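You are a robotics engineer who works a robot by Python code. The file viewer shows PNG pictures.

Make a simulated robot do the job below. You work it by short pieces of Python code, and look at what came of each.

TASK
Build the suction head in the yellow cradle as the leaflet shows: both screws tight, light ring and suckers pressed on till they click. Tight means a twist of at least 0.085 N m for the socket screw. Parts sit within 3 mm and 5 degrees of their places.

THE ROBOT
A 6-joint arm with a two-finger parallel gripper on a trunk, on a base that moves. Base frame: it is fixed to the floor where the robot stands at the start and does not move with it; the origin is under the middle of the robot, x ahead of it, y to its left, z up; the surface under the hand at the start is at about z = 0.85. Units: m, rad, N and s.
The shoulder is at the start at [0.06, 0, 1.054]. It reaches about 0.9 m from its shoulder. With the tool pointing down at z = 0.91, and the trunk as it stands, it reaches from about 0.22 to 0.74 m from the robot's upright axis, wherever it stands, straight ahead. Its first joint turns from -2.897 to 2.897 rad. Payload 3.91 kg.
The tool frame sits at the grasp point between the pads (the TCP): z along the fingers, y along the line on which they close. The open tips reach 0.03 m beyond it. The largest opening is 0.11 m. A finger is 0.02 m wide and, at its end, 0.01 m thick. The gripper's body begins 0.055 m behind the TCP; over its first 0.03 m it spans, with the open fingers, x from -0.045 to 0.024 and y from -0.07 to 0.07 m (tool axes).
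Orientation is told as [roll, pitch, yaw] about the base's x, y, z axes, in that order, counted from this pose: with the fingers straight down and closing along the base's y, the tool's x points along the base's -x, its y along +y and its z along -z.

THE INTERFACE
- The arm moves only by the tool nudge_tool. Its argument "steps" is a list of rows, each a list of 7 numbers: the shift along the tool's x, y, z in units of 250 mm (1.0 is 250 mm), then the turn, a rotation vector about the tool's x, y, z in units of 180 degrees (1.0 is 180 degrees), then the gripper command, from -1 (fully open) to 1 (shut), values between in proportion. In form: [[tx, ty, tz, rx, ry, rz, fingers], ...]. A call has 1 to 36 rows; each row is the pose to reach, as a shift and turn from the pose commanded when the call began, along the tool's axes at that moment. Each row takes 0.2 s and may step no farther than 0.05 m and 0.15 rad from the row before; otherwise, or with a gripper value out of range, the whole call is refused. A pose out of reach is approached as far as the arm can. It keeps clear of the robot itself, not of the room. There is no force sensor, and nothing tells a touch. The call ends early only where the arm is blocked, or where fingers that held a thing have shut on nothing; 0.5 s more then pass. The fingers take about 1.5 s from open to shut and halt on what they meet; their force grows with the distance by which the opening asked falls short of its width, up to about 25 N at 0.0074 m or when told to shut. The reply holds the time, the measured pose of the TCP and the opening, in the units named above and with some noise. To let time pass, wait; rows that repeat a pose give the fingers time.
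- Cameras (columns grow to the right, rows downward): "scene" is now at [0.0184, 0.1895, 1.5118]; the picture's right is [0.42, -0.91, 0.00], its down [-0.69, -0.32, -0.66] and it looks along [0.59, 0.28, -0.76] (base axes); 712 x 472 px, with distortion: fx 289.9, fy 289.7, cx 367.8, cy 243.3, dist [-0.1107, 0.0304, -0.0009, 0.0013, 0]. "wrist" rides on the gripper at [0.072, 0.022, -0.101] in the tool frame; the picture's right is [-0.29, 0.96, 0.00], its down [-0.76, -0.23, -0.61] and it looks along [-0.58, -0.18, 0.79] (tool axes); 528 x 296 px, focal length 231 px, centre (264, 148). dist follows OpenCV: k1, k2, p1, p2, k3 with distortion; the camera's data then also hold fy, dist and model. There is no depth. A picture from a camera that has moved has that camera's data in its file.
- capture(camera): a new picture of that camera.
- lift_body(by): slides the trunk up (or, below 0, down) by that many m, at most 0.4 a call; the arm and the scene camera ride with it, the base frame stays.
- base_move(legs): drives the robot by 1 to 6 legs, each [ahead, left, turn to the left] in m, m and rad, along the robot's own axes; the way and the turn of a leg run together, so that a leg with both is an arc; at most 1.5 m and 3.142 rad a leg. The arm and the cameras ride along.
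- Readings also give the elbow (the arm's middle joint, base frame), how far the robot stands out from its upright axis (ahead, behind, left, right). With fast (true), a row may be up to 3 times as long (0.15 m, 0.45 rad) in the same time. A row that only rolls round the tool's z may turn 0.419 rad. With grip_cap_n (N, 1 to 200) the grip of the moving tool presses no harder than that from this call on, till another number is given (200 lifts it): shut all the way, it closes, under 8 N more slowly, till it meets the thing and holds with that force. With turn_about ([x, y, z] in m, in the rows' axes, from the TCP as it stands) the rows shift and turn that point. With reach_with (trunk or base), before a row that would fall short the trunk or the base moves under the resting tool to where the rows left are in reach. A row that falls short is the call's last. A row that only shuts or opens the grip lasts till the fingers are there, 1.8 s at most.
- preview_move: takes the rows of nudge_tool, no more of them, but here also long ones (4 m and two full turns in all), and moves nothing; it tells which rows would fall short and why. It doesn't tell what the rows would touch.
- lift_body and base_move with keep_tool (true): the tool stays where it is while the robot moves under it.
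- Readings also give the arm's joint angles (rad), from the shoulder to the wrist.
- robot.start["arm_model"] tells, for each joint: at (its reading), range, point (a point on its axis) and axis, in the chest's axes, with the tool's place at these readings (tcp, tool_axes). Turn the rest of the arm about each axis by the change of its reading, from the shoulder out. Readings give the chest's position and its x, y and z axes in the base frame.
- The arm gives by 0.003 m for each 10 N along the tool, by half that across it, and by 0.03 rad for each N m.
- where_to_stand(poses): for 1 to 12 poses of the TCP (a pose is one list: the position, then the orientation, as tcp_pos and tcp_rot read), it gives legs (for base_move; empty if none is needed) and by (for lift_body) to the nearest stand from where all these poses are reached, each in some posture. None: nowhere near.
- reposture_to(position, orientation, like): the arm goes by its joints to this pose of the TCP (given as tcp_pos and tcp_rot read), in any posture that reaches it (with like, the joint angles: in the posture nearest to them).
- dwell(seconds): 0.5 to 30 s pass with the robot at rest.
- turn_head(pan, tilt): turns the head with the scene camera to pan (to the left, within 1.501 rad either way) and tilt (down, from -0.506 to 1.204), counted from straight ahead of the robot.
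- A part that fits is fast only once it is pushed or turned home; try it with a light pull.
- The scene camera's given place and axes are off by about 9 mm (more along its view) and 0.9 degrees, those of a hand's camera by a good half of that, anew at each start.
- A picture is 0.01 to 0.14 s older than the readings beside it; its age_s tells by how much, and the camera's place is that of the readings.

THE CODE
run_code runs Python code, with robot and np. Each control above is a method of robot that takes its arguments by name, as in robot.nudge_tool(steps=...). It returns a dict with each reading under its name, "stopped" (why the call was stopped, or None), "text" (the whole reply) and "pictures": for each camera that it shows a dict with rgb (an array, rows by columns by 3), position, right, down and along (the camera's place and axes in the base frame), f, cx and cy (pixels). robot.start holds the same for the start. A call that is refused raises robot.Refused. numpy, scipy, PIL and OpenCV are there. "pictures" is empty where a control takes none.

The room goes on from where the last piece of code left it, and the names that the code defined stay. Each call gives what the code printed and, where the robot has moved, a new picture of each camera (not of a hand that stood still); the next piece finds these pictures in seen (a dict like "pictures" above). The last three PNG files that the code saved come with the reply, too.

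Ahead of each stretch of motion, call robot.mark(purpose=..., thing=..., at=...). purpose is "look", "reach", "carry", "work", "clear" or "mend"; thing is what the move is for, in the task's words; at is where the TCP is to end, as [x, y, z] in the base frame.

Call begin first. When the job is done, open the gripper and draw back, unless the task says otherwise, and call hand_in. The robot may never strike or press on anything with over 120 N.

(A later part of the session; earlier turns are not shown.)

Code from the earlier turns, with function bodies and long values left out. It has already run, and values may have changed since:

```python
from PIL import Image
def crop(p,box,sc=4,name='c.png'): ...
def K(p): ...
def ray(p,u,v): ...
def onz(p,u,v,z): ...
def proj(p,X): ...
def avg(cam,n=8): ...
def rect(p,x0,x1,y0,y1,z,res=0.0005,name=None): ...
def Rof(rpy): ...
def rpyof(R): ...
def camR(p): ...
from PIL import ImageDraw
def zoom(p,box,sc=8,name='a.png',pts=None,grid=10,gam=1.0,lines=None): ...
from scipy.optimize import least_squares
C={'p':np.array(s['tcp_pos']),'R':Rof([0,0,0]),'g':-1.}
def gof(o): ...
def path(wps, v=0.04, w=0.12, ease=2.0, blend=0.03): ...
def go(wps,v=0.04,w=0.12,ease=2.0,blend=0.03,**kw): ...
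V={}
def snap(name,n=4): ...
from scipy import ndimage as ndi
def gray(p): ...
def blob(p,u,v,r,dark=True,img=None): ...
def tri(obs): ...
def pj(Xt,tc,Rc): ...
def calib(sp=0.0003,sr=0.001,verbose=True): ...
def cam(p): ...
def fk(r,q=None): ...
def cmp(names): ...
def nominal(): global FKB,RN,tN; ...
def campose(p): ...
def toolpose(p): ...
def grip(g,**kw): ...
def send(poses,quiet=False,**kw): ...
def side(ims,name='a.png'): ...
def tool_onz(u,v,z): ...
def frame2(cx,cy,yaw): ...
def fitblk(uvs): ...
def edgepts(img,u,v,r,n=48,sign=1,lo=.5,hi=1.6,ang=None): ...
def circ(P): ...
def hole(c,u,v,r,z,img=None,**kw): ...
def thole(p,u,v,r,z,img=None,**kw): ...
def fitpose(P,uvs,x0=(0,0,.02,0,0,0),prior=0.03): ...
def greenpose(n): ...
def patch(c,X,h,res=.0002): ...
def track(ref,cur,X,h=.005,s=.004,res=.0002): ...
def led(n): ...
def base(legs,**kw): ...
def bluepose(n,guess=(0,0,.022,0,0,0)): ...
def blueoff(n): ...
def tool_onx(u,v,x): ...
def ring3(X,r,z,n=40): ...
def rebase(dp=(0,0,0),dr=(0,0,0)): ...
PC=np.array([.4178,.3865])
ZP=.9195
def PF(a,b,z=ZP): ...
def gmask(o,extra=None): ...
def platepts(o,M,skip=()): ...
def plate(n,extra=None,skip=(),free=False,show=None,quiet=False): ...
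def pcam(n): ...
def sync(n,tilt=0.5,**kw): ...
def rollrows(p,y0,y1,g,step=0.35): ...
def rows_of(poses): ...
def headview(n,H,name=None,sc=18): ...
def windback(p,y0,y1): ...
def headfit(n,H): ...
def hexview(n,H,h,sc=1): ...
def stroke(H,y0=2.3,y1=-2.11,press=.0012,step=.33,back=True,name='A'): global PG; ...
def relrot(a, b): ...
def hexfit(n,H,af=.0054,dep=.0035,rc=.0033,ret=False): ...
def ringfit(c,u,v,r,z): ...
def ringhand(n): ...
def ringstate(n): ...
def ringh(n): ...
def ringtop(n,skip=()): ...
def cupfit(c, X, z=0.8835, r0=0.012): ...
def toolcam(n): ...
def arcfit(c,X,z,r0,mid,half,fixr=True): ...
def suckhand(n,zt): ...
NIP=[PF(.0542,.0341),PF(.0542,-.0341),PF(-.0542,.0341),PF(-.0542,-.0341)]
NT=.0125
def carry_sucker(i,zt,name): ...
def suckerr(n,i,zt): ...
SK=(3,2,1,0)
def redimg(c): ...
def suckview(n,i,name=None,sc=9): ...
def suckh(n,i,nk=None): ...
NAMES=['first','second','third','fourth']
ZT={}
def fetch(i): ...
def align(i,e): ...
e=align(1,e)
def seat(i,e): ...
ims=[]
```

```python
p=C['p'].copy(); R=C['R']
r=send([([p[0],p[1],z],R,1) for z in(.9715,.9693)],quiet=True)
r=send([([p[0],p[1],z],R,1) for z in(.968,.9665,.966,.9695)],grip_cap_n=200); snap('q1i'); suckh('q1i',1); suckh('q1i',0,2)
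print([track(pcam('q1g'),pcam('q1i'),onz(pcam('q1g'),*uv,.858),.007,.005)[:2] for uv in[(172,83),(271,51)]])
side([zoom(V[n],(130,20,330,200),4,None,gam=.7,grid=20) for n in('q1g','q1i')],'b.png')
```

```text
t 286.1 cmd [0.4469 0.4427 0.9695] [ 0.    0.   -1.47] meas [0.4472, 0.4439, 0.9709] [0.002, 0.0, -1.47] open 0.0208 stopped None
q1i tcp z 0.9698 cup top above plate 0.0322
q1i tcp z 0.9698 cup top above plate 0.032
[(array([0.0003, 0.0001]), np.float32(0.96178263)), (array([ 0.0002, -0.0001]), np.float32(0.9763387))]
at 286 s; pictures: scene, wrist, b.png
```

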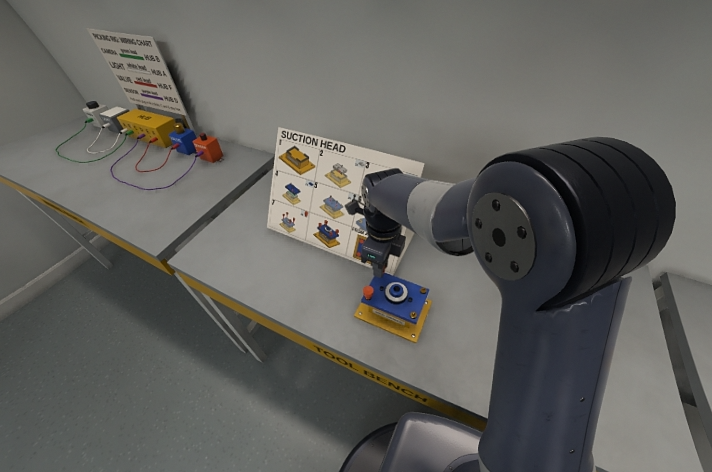

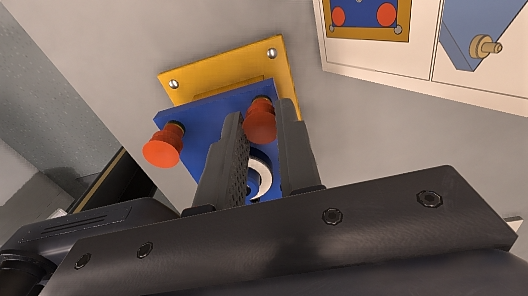

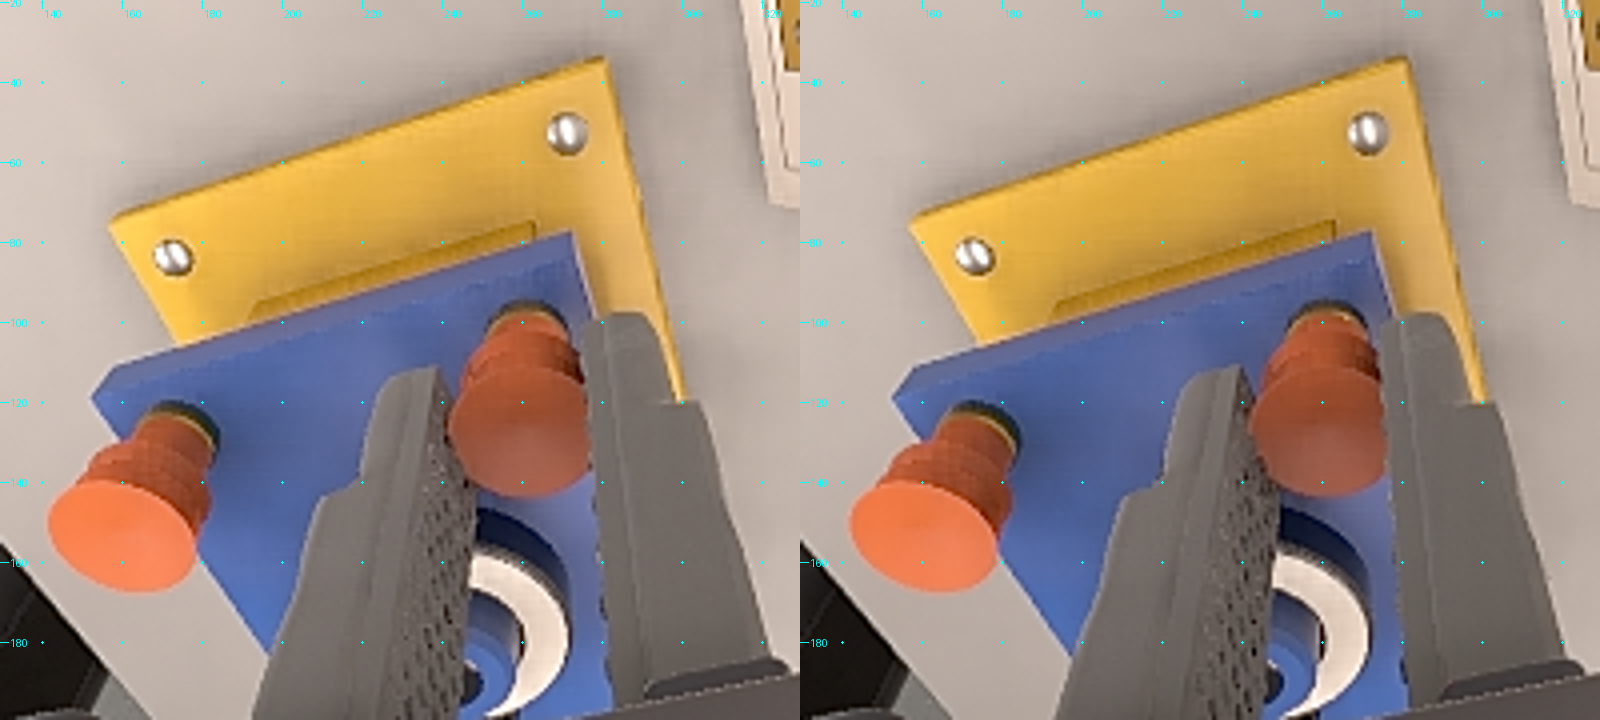

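```python
e=fetch(2); plate('q2c',skip=SK[:3],show='b.png'); suckview('q2c',2,'a.png')
```

```text
q2_ tcp z 0.969 cup top above plate 0.032
t 291.6 cmd [0.7738 0.0123 0.9243] [ 0.    0.   -1.47] meas [0.774, 0.0108, 0.927] [0.003, -0.001, -1.467] open 0.0365 stopped None
cup [0.7733 0.0113 0.0115] e [ 0.0001  0.0004 -0.026 ]
t 293.0 cmd [0.7733 0.0121 0.901 ] [ 0.    0.   -1.47] meas [0.7741, 0.0116, 0.8998] [0.003, -0.001, -1.467] open 0.0365 stopped None
in jaws [ 0.0012 -0.0015  0.0168  0.0114]
t 294.0 cmd [0.7724 0.012  0.901 ] [ 0.    0.   -1.47] meas [0.7736, 0.0129, 0.9022] [0.001, -0.002, -1.467] open 0.0205 stopped None
t 299.4 cmd [0.3891 0.3293 0.9835] [ 0.    0.   -1.47] meas [0.388, 0.3305, 0.9796] [0.003, -0.002, -1.469] open 0.0205 stopped None
q2c top [0.0004 0.0001] bot [ 0.0006 -0.0004] bottom rel. nipple foot [-0.0021  0.001   0.0163] top xy [-0.0016  0.0009] tcp z 0.9797 cmd 0.9808
q2c pts 86 rms 0.2 corr [-0.0008 -0.0005 -0.0003  0.     -0.     -0.0021] tool [0.3873 0.3298 0.9796] [ 0.0025 -0.001  -1.4711]
at 299 s; pictures: scene, wrist, b.png, a.png
```

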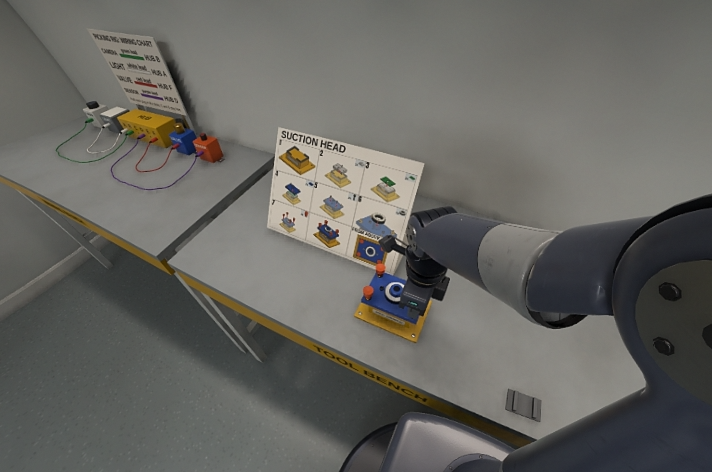

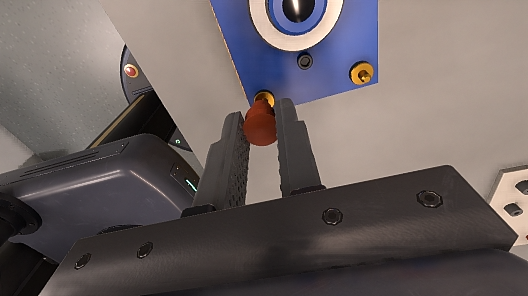

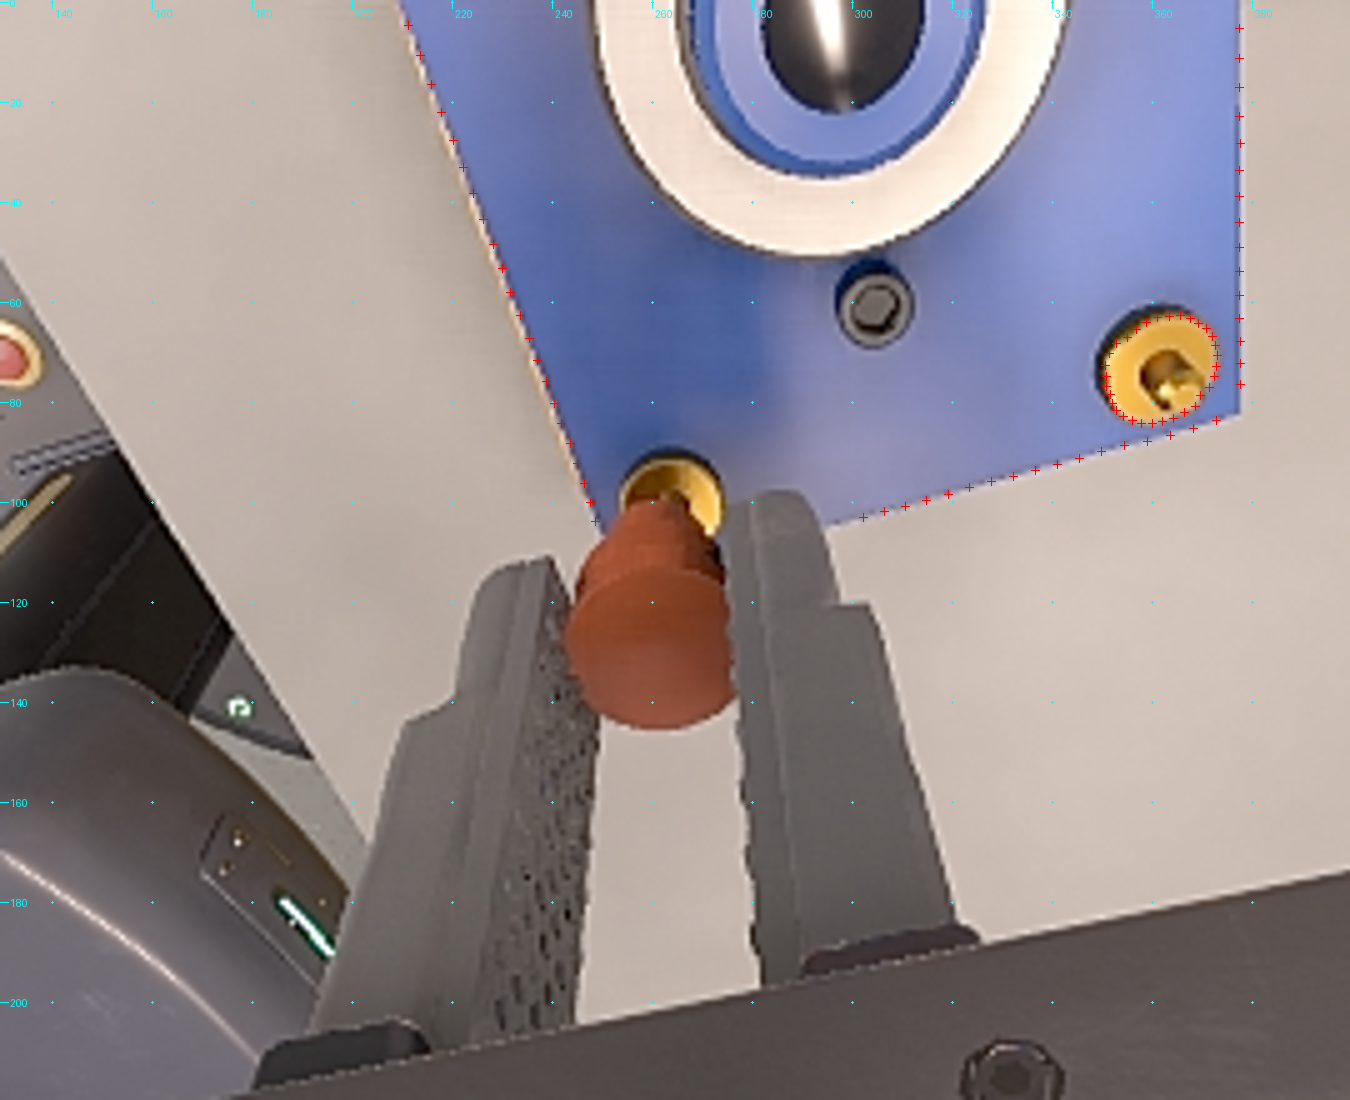

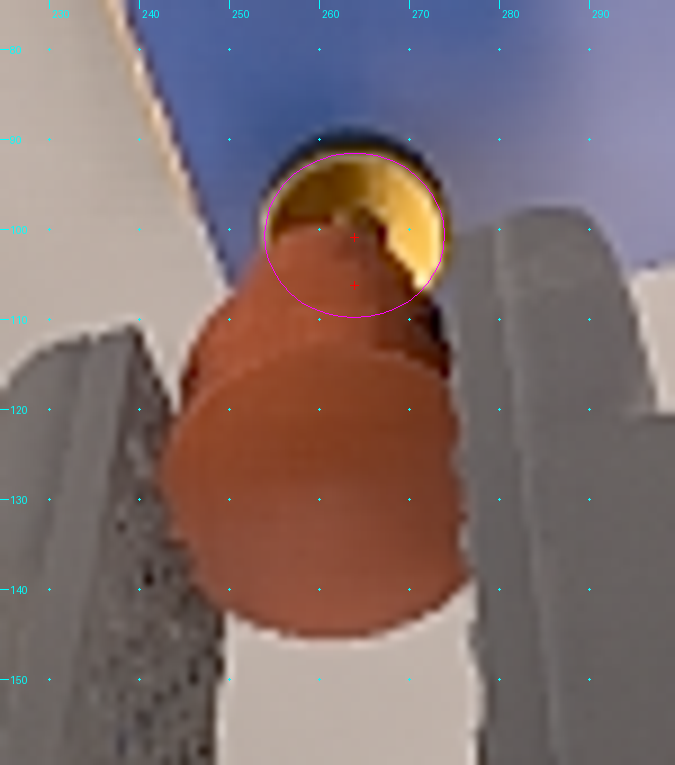

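```python
e=align(2,e)
if np.linalg.norm(e[:2]-[0,-.0003])<.0008: print(seat(2,e))
def rims(lst,name='b.png'):
    ims=[]
    for n,i in lst:
        c=pcam(n); a=patch(c,NIP[i]+[0,.002,.0045],.012,.00007); im=Image.fromarray((np.clip(a/255,0,1)**.6*255).astype(np.uint8)[::-1]); ImageDraw.Draw(im).text((4,4),n,fill='white'); ims.append(im)
    side(ims,name)
if 'q2h' in V: rims([('q2'+k,2) for k in 'efgh'])
```

```text
t 300.1 cmd [0.3904 0.3289 0.9796] [ 0.    0.   -1.47] meas [0.3908, 0.3286, 0.9792] [0.003, -0.002, -1.469] open 0.0205 stopped None
q2d top [0.0004 0.0001] bot [ 0.0003 -0.0004] bottom rel. nipple foot [-0.0001  0.      0.015 ] top xy [0.0003 0.0002] tcp z 0.9783 cmd 0.9796
t 301.5 cmd [0.3905 0.3288 0.9726] [ 0.    0.   -1.47] meas [0.3912, 0.3305, 0.9718] [0.001, -0.002, -1.469] open 0.0205 stopped None
q2e top [0.0004 0.    ] bot [0.0008 0.    ] bottom rel. nipple foot [0.001  0.0005 0.0081] top xy [0.0011 0.0002] tcp z 0.9714 cmd 0.9726
t 302.6 cmd [0.3905 0.3288 0.9643] [ 0.    0.   -1.47] meas [0.3903, 0.3299, 0.9685] [0.008, 0.0, -1.467] open 0.0204 stopped None
q2f top [0.0004 0.0001] bot [-0.0002 -0.0002] bottom rel. nipple foot [ 0.0002 -0.0007  0.0045] top xy [ 0.0002 -0.0001] tcp z 0.9678 cmd 0.9643
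t 304.0 cmd [0.3905 0.3288 0.9686] [ 0.    0.   -1.47] meas [0.3901, 0.3297, 0.9685] [0.006, 0.0, -1.469] open 0.0213 stopped None
t 305.6 cmd [0.3905 0.3288 0.9733] [ 0.    0.   -1.47] meas [0.3907, 0.3286, 0.9737] [0.005, -0.006, -1.47] open 0.0218 stopped None
q2f tcp z 0.9678 cup top above plate 0.0315
q2g tcp z 0.968 cup top above plate 0.0316
q2h tcp z 0.9719 cup top above plate 0.032
True
at 306 s; pictures: scene, wrist, a.png, b.png
```

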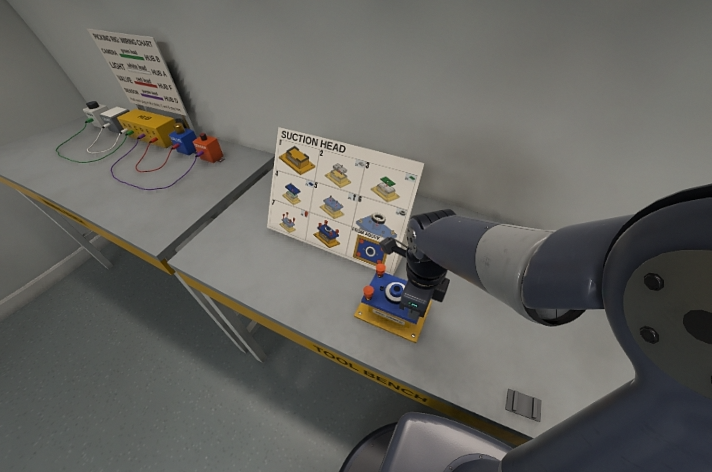

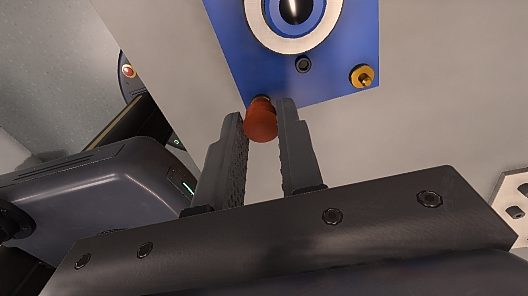

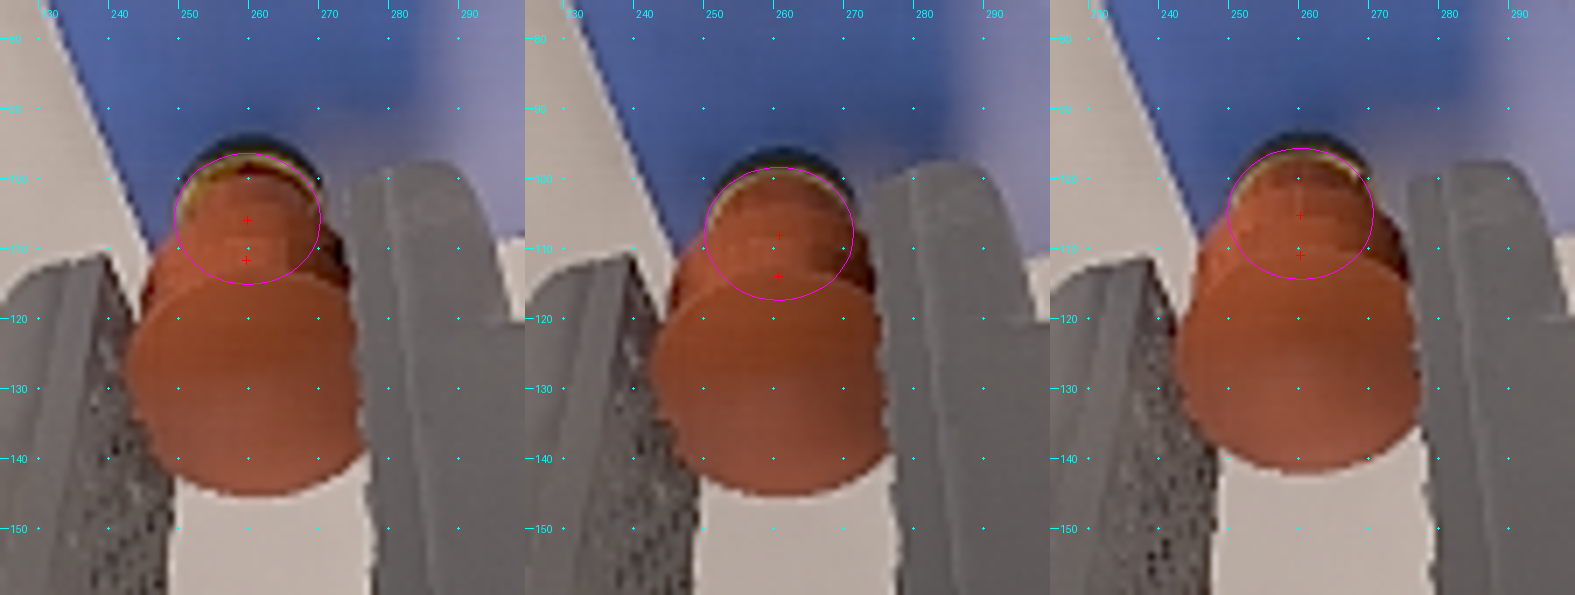

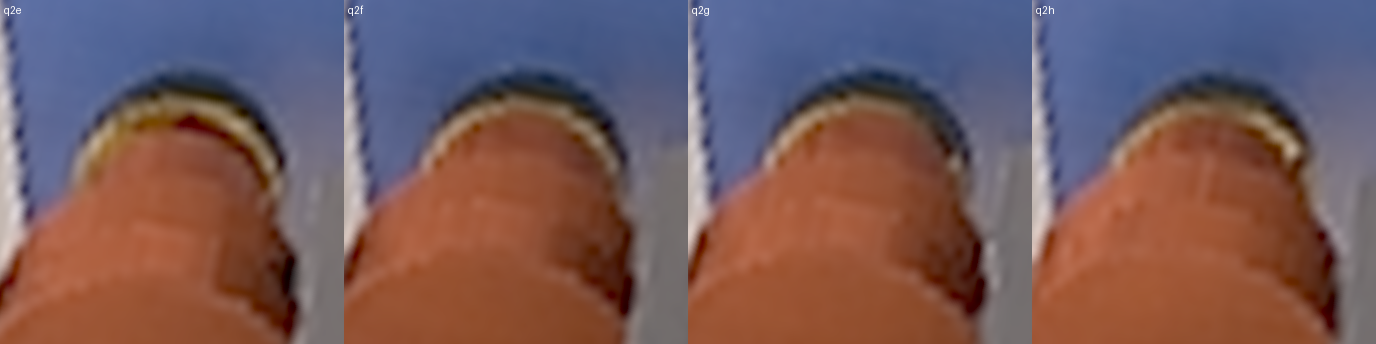

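```python
e=fetch(3); plate('q3c',skip=SK[:4],show='b.png'); suckview('q3c',3,'a.png')
```

```text
q3_ tcp z 0.9724 cup top above plate 0.0316
t 310.9 cmd [ 0.7787 -0.0374  0.9243] [ 0.    0.   -1.47] meas [0.78, -0.0376, 0.9255] [0.003, -0.006, -1.47] open 0.0364 stopped None
cup [ 0.778  -0.0371  0.0115] e [-0.0014  0.0004 -0.0256]
t 312.2 cmd [ 0.7772 -0.0377  0.9014] [ 0.    0.   -1.47] meas [0.7787, -0.0377, 0.9022] [0.003, -0.006, -1.47] open 0.0364 stopped None
in jaws [-0.0004  0.0005  0.0179  0.0115]
t 313.0 cmd [ 0.7772 -0.0377  0.9014] [ 0.    0.   -1.47] meas [0.7788, -0.0381, 0.9024] [0.003, -0.006, -1.47] open 0.0205 stopped None
t 318.3 cmd [0.4569 0.3358 0.9846] [ 0.    0.   -1.47] meas [0.4571, 0.3372, 0.983] [0.003, -0.006, -1.47] open 0.0204 stopped None
q3c top [0.     0.0001] bot [0.     0.0004] bottom rel. nipple foot [-0.0005  0.0024  0.0181] top xy [-0.0008  0.0025] tcp z 0.9825 cmd 0.9819
q3c pts 56 rms 0.22 corr [-0.0004  0.0003 -0.0004 -0.0002 -0.     -0.0031] tool [0.456  0.3384 0.9825] [ 0.0021 -0.0055 -1.473 ]
at 318 s; pictures: scene, wrist, b.png, a.png
```

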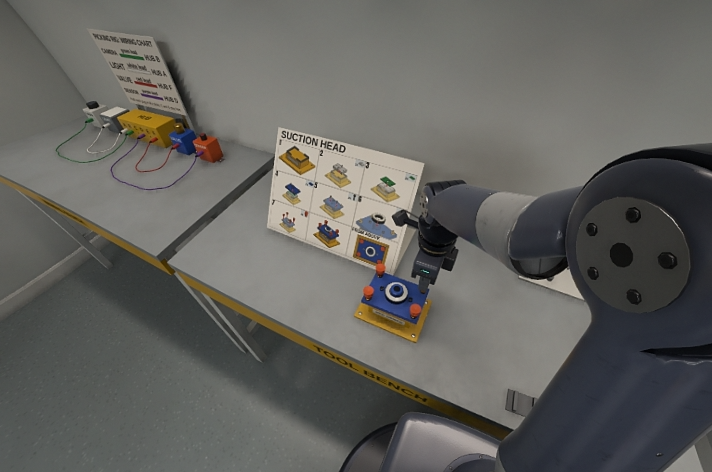

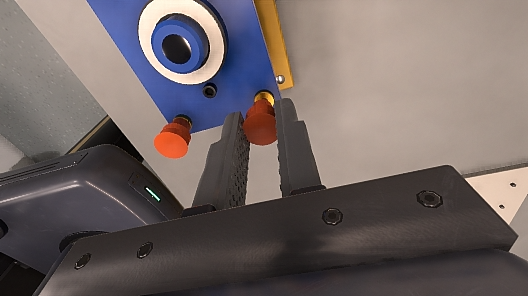

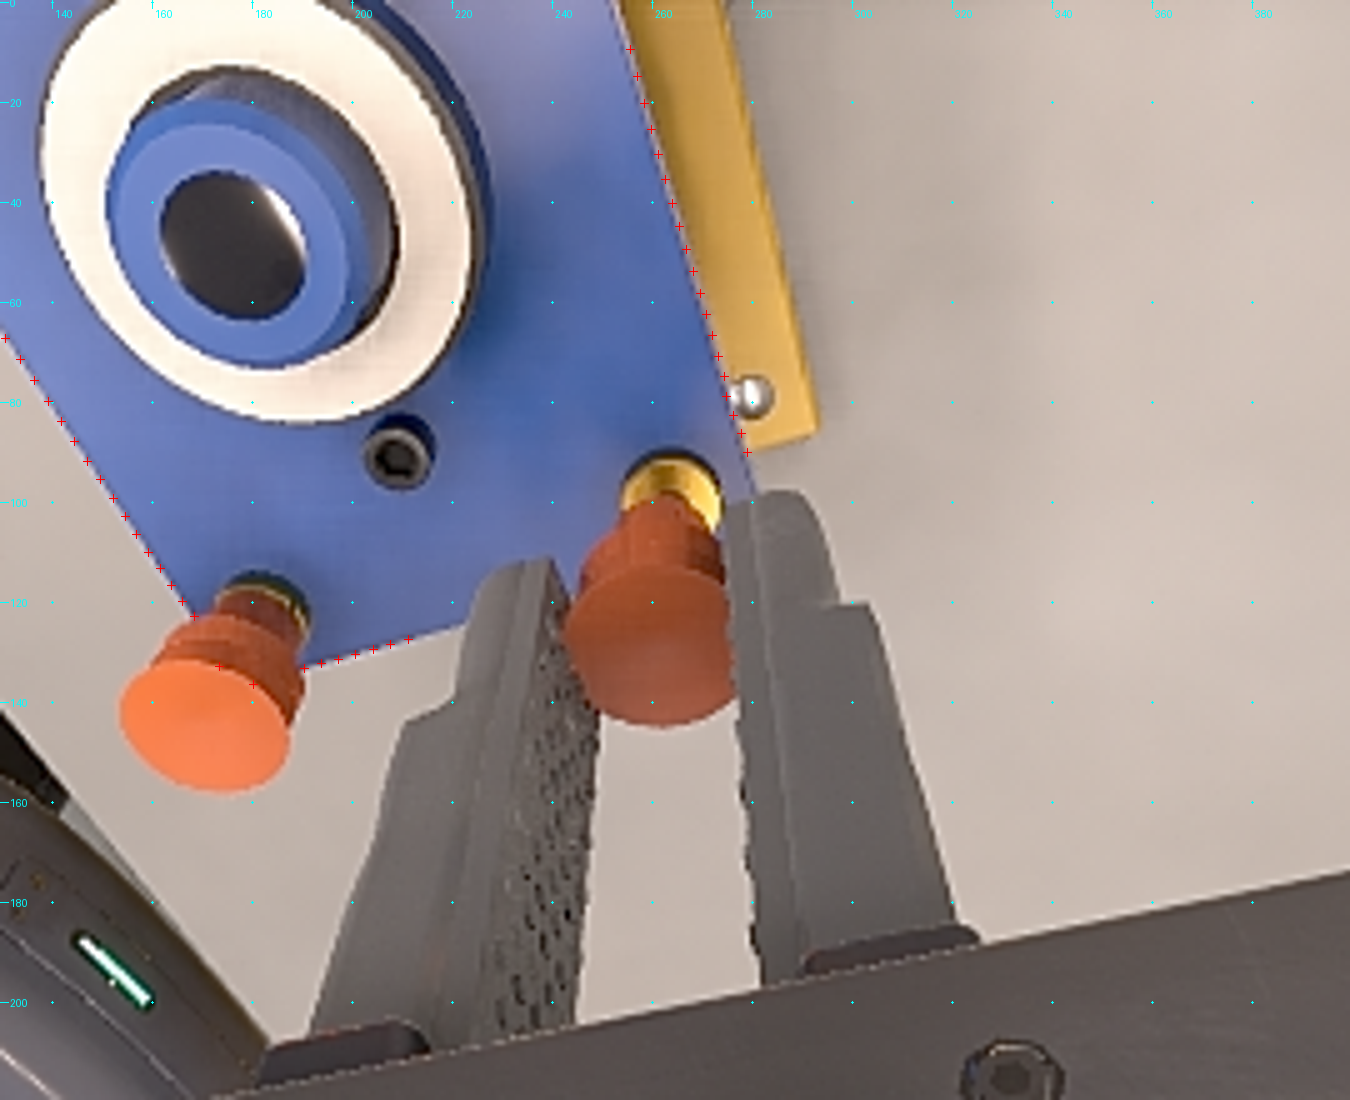

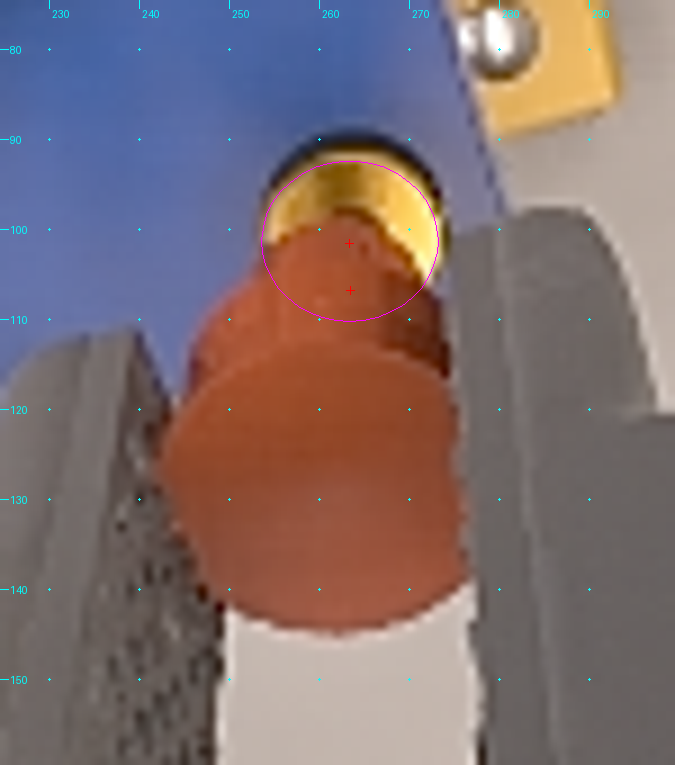

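```python
def flange(n,i):
    c=pcam(n); f=c['rgb'][...,0]; X=NIP[i][:2]; vd=c['position'][:2]-X; a0=np.arctan2(vd[1],vd[0]); P=[]
    for a in a0+np.radians(np.linspace(-80,80,33)):
        d=np.array([np.cos(a),np.sin(a),0]); Q=np.r_[X,ZP+.0045]+d*(.0072+np.arange(-.0016,.0016,.00005))[:,None]; uv=proj(c,Q)
        g=-ndi.gaussian_filter1d(ndi.map_coordinates(f,[uv[:,1],uv[:,0]],order=1),8,order=1,mode='nearest'); P.append(Q[g.argmax(),:2])
    return least_squares(lambda x:np.hypot(*(np.array(P)-x).T)-.0072,X,loss='soft_l1',f_scale=.0001,x_scale=.001).x-X
print([flange(n,i) for n,i in(('k5',0),('q1d',1),('q2d',2),('q3c',3))])
_se=suckerr
def suckerr(n,i,zt):
    e=_se(n,i,zt)
    if e[2]>.013: e[:2]-=flange(n,i); print('  by flange',e)
    return e
e=suckerr('q3c',3,ZT[3]); e=align(3,e); suckview('q3d',3,'a.png')
```

```text
[array([ 0.    , -0.0001]), array([-0.0001, -0.    ]), array([-0.0001,  0.0004]), array([0.0004, 0.0006])]
q3c top [0.     0.0001] bot [0.     0.0004] bottom rel. nipple foot [-0.0005  0.0024  0.0181] top xy [-0.0008  0.0025] tcp z 0.9825 cmd 0.9819
  by flange [-0.0008  0.0018  0.0181]
t 319.0 cmd [0.4575 0.335  0.9807] [ 0.    0.   -1.47] meas [0.4581, 0.3354, 0.9811] [0.003, -0.006, -1.47] open 0.0204 stopped None
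q3d top [0.     0.0001] bot [-0.0001  0.0002] bottom rel. nipple foot [ 0.0005 -0.      0.017 ] top xy [0.0002 0.0003] tcp z 0.9814 cmd 0.9807
  by flange [ 0.0002 -0.0009  0.017 ]
at 319 s; pictures: scene, wrist, a.png
```

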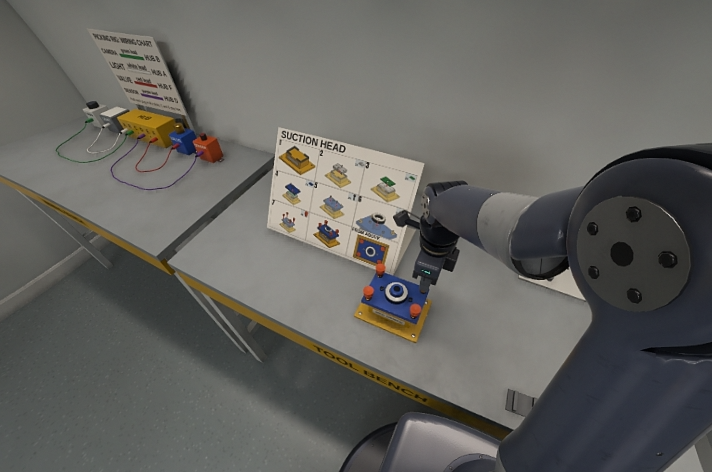

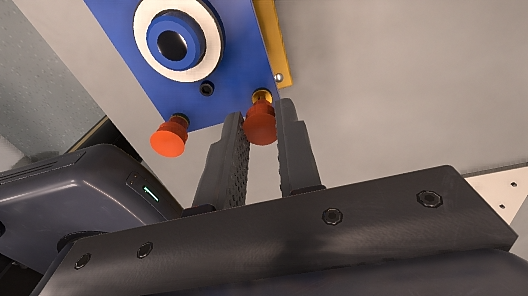

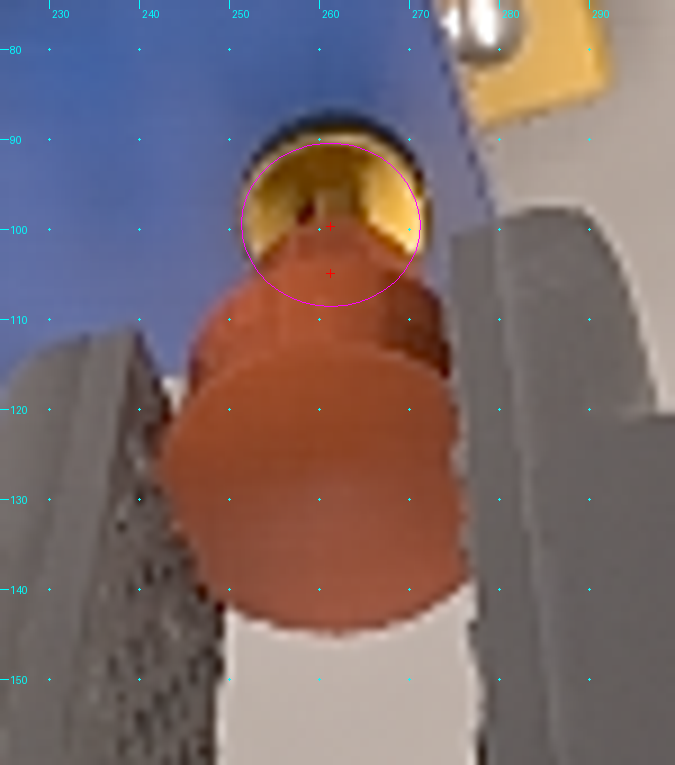

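```python
print(seat(3,e))
rims([('q3'+k,3) for k in 'efgh' if 'q3'+k in V])
```

```text
t 320.3 cmd [0.4574 0.3352 0.9716] [ 0.    0.   -1.47] meas [0.4577, 0.3357, 0.9718] [0.005, -0.006, -1.47] open 0.0204 stopped None
q3e top [0.     0.0001] bot [0.0005 0.0012] bottom rel. nipple foot [0.001  0.0008 0.0069] top xy [-0.0002  0.0004] tcp z 0.9713 cmd 0.9716
t 321.5 cmd [0.4574 0.3352 0.9633] [ 0.    0.   -1.47] meas [0.4566, 0.3354, 0.9699] [0.001, -0.007, -1.471] open 0.0204 stopped None
q3f top [-0. -0.] bot [-0.0003  0.    ] bottom rel. nipple foot [ 0.0002 -0.0002  0.0046] top xy [0.0001 0.0002] tcp z 0.969 cmd 0.9633
t 323.0 cmd [0.4574 0.3352 0.9676] [ 0.    0.   -1.47] meas [0.4564, 0.3356, 0.9696] [0.003, -0.008, -1.471] open 0.0214 stopped None
t 324.2 cmd [0.4574 0.3352 0.9723] [ 0.    0.   -1.47] meas [0.4578, 0.3348, 0.9736] [-0.003, -0.006, -1.47] open 0.0216 stopped None
q3f tcp z 0.969 cup top above plate 0.0313
q3g tcp z 0.9685 cup top above plate 0.0312
q3h tcp z 0.9726 cup top above plate 0.0313
True
at 324 s; pictures: scene, wrist, a.png, b.png
```

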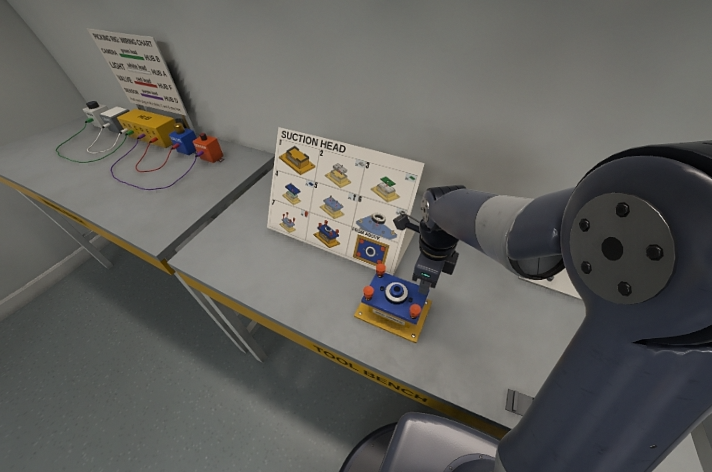

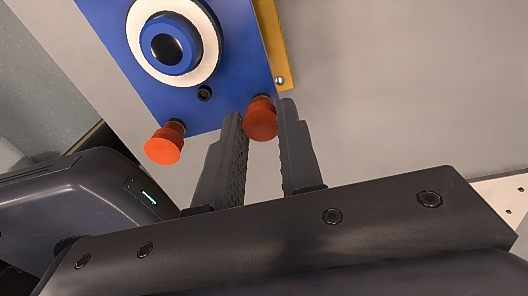

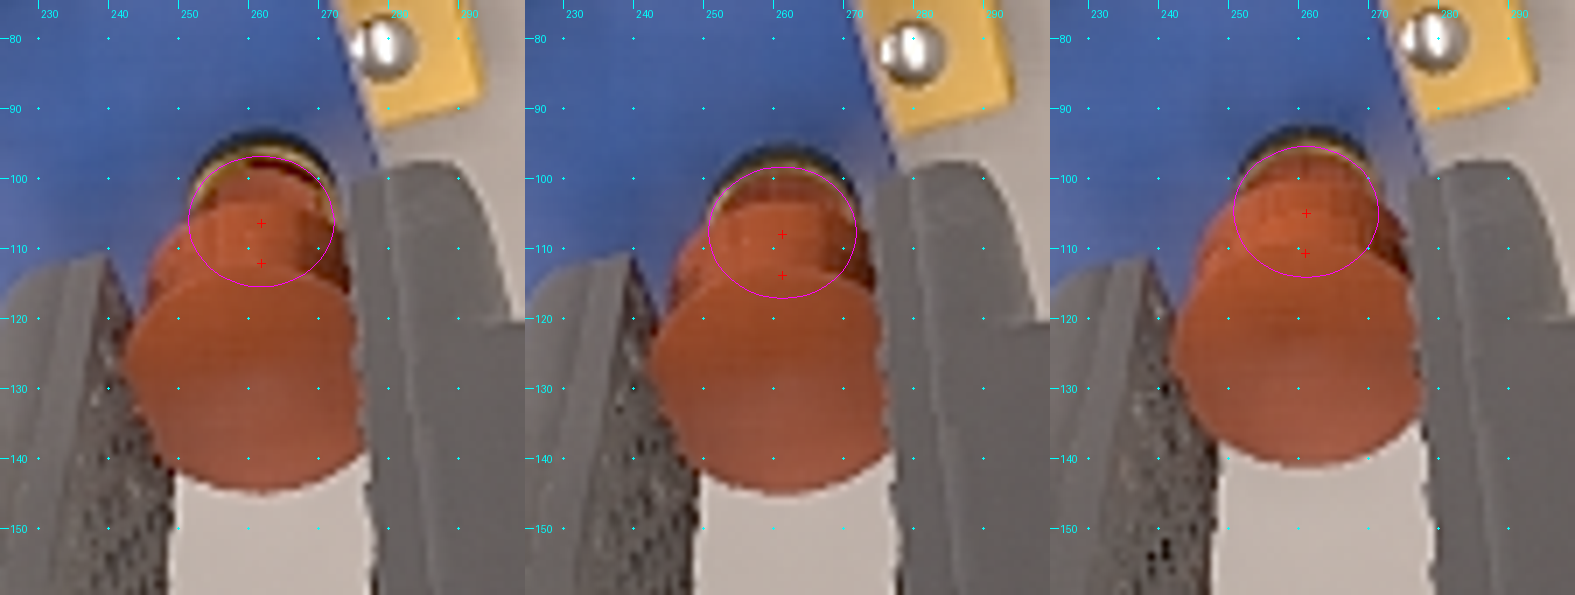

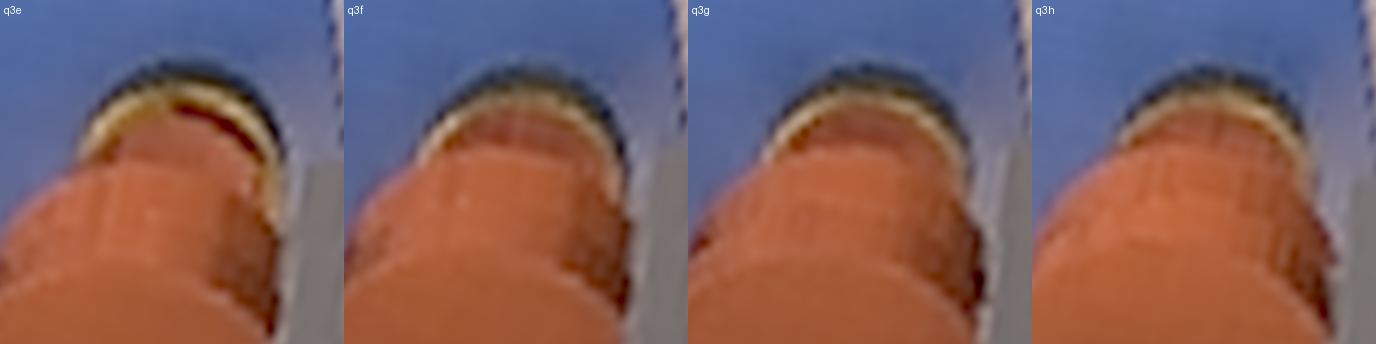

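```python
p=C['p'].copy()
robot.mark(purpose='clear',thing='finished suction head',at=[0.42,0.42,1.07])
send([(p,C['R'],gof(.038))],grip_cap_n=200,quiet=True)
r=go([([p[0],p[1],1.005],None,None),([0.42,0.42,1.07],None,-1.)],v=0.03,ease=3,blend=.008); snap('z1',8)
plate('z1',skip=SK); c=pcam('z1'); c0=cam('z1')
for i in range(4): print('cup',i,cupfit(c,NIP[i],ZP+.0317)-np.r_[NIP[i][:2],0])
u,v=proj(c,PF(0,0,ZP+.013))[0]; print('ring',ringfit(c,u,v,23,ZP+.013)[0]-np.r_[PC,0])
print('bolts vs earlier',[track(pcam('q1g'),c,onz(pcam('q1g'),*uv,.858),.007,.005)[:2] for uv in[(172,83),(271,51)]])
ringtop('q3h',skip=SK)
zoom(c,(180,0,350,170),7,'a.png',gam=.8,grid=0)
S4=avg('scene',6); crop(S4,(330,225,470,355),8,'b.png')
```

```text
t 326.8 cmd [0.42 0.42 1.07] [ 0.    0.   -1.47] meas [0.4183, 0.4208, 1.07] [0.009, -0.004, -1.469] open 0.1103 stopped None
z1 pts 118 rms 0.2 corr [-0.0002  0.001  -0.0009 -0.     -0.0001 -0.0019] tool [0.4178 0.4225 1.069 ] [ 0.0086 -0.0059 -1.4724] 
cup 0 [0.0001 0.     0.0115]
cup 1 [-0.0002  0.0002  0.0115]
cup 2 [0.0001 0.0001 0.0115]
cup 3 [0.0002 0.0004 0.0115]
ring [-0.0001  0.      0.0247]
bolts vs earlier [(array([-0.0003,  0.0009]), np.float32(0.93279666)), (array([-0.0003,  0.0008]), np.float32(0.6673957))]
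q3h tcp [0.4572 0.3358 0.9726] cmd z 0.9723 ring top 0.01283 80
at 327 s; pictures: scene, wrist, a.png, b.png
```

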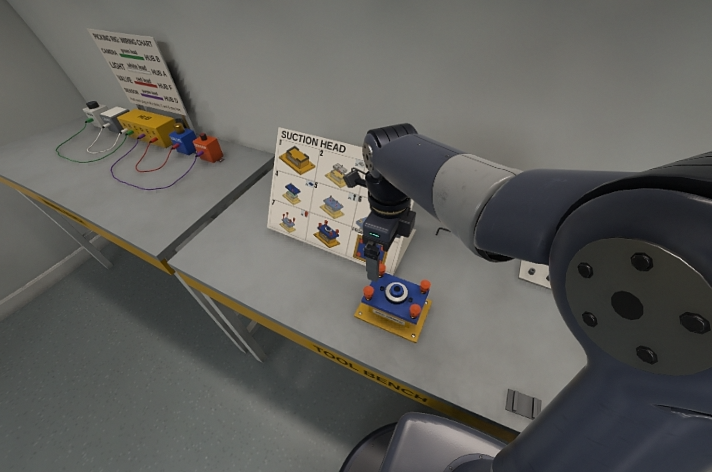

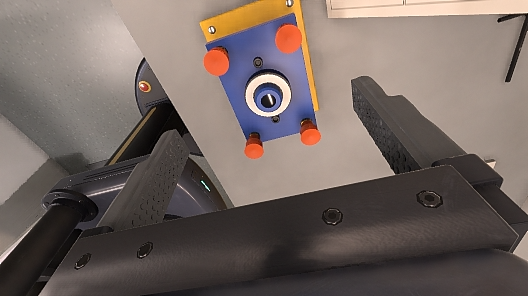

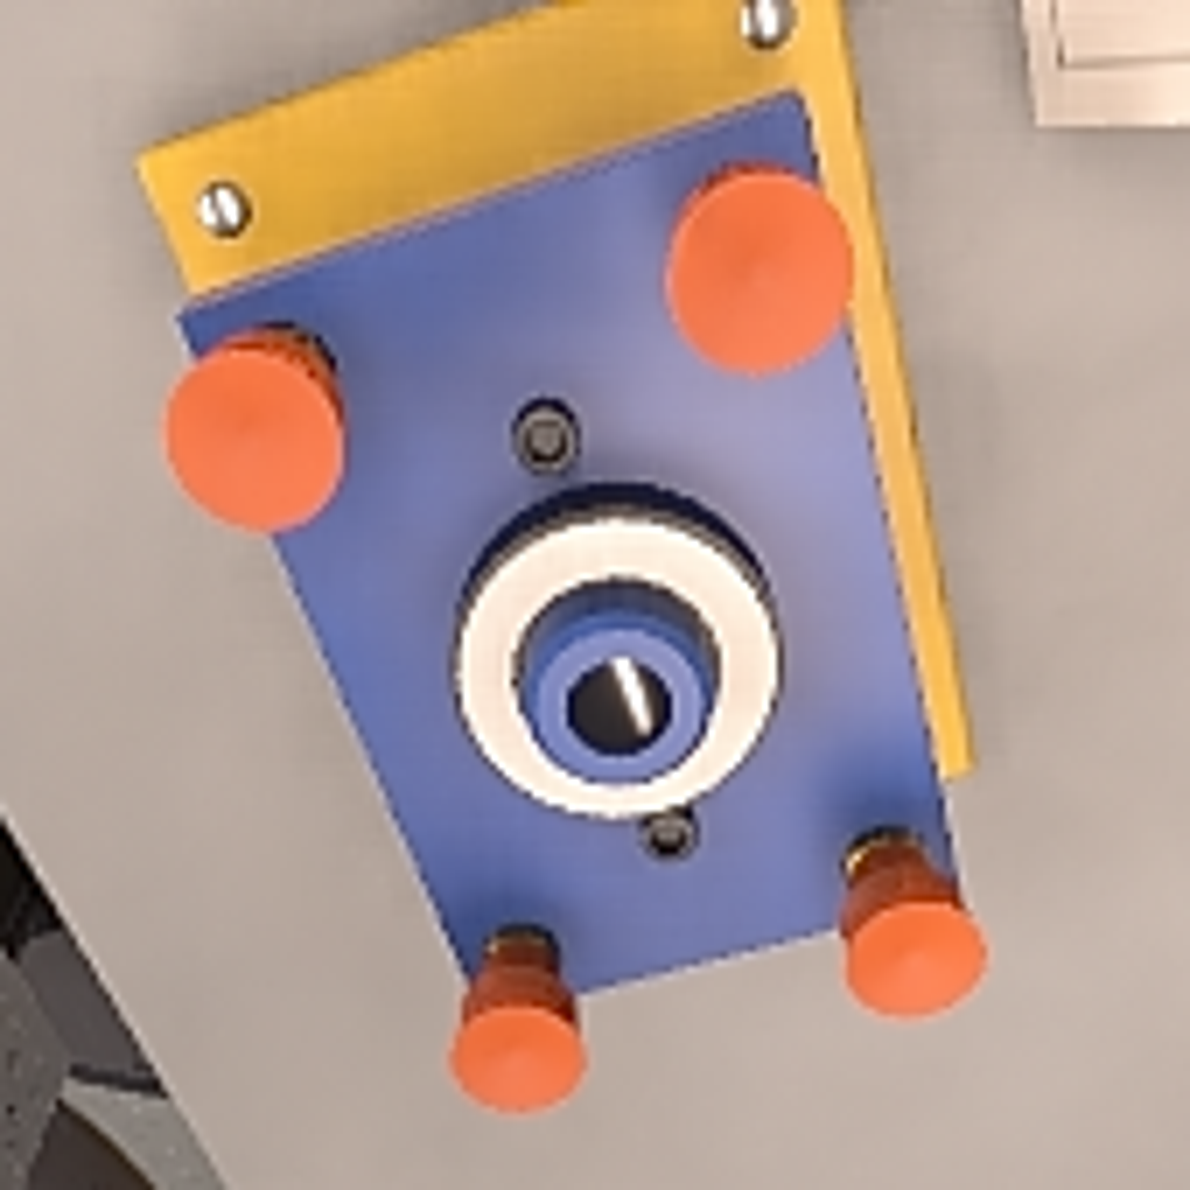

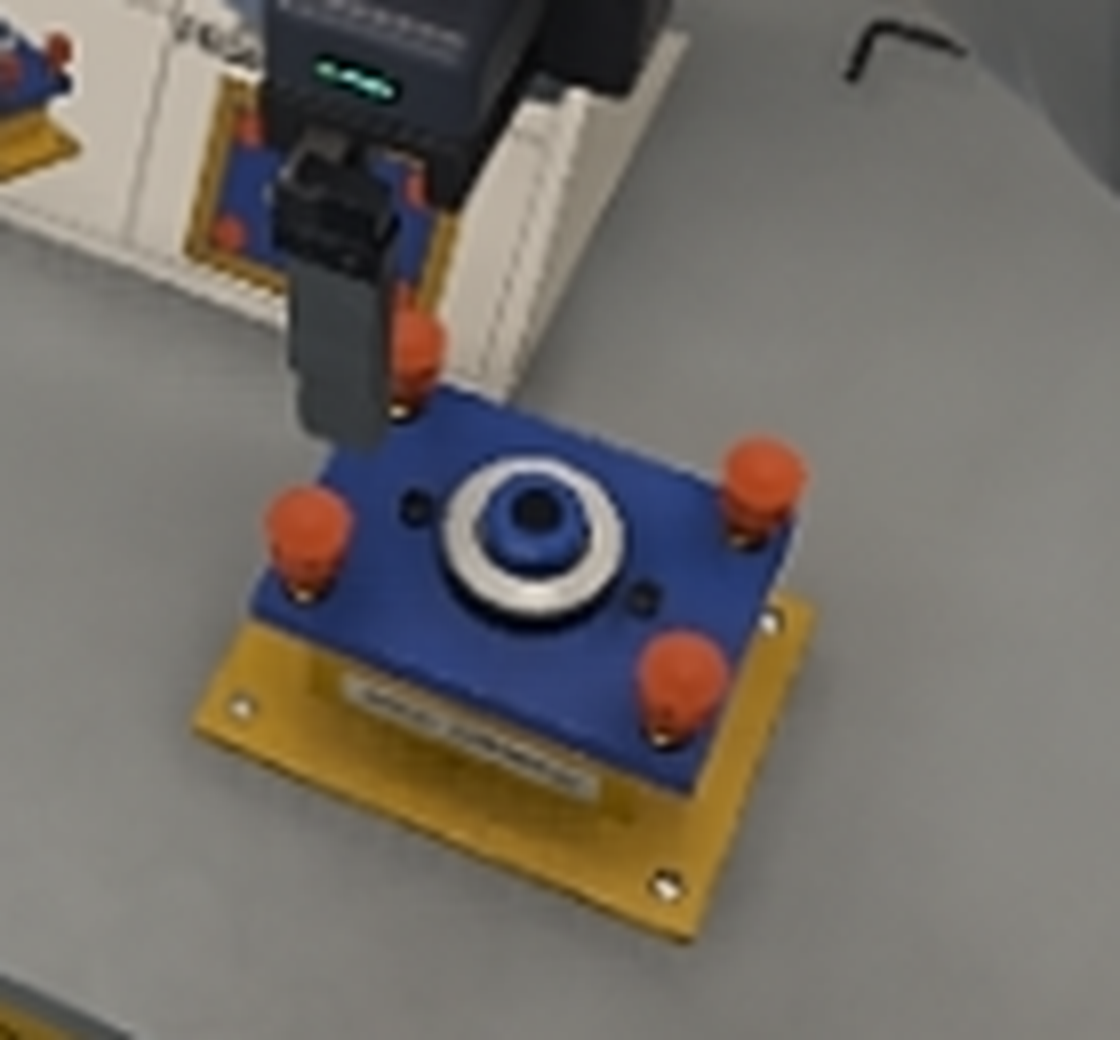

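Request:
hand_in()

```text
Handed in.
```

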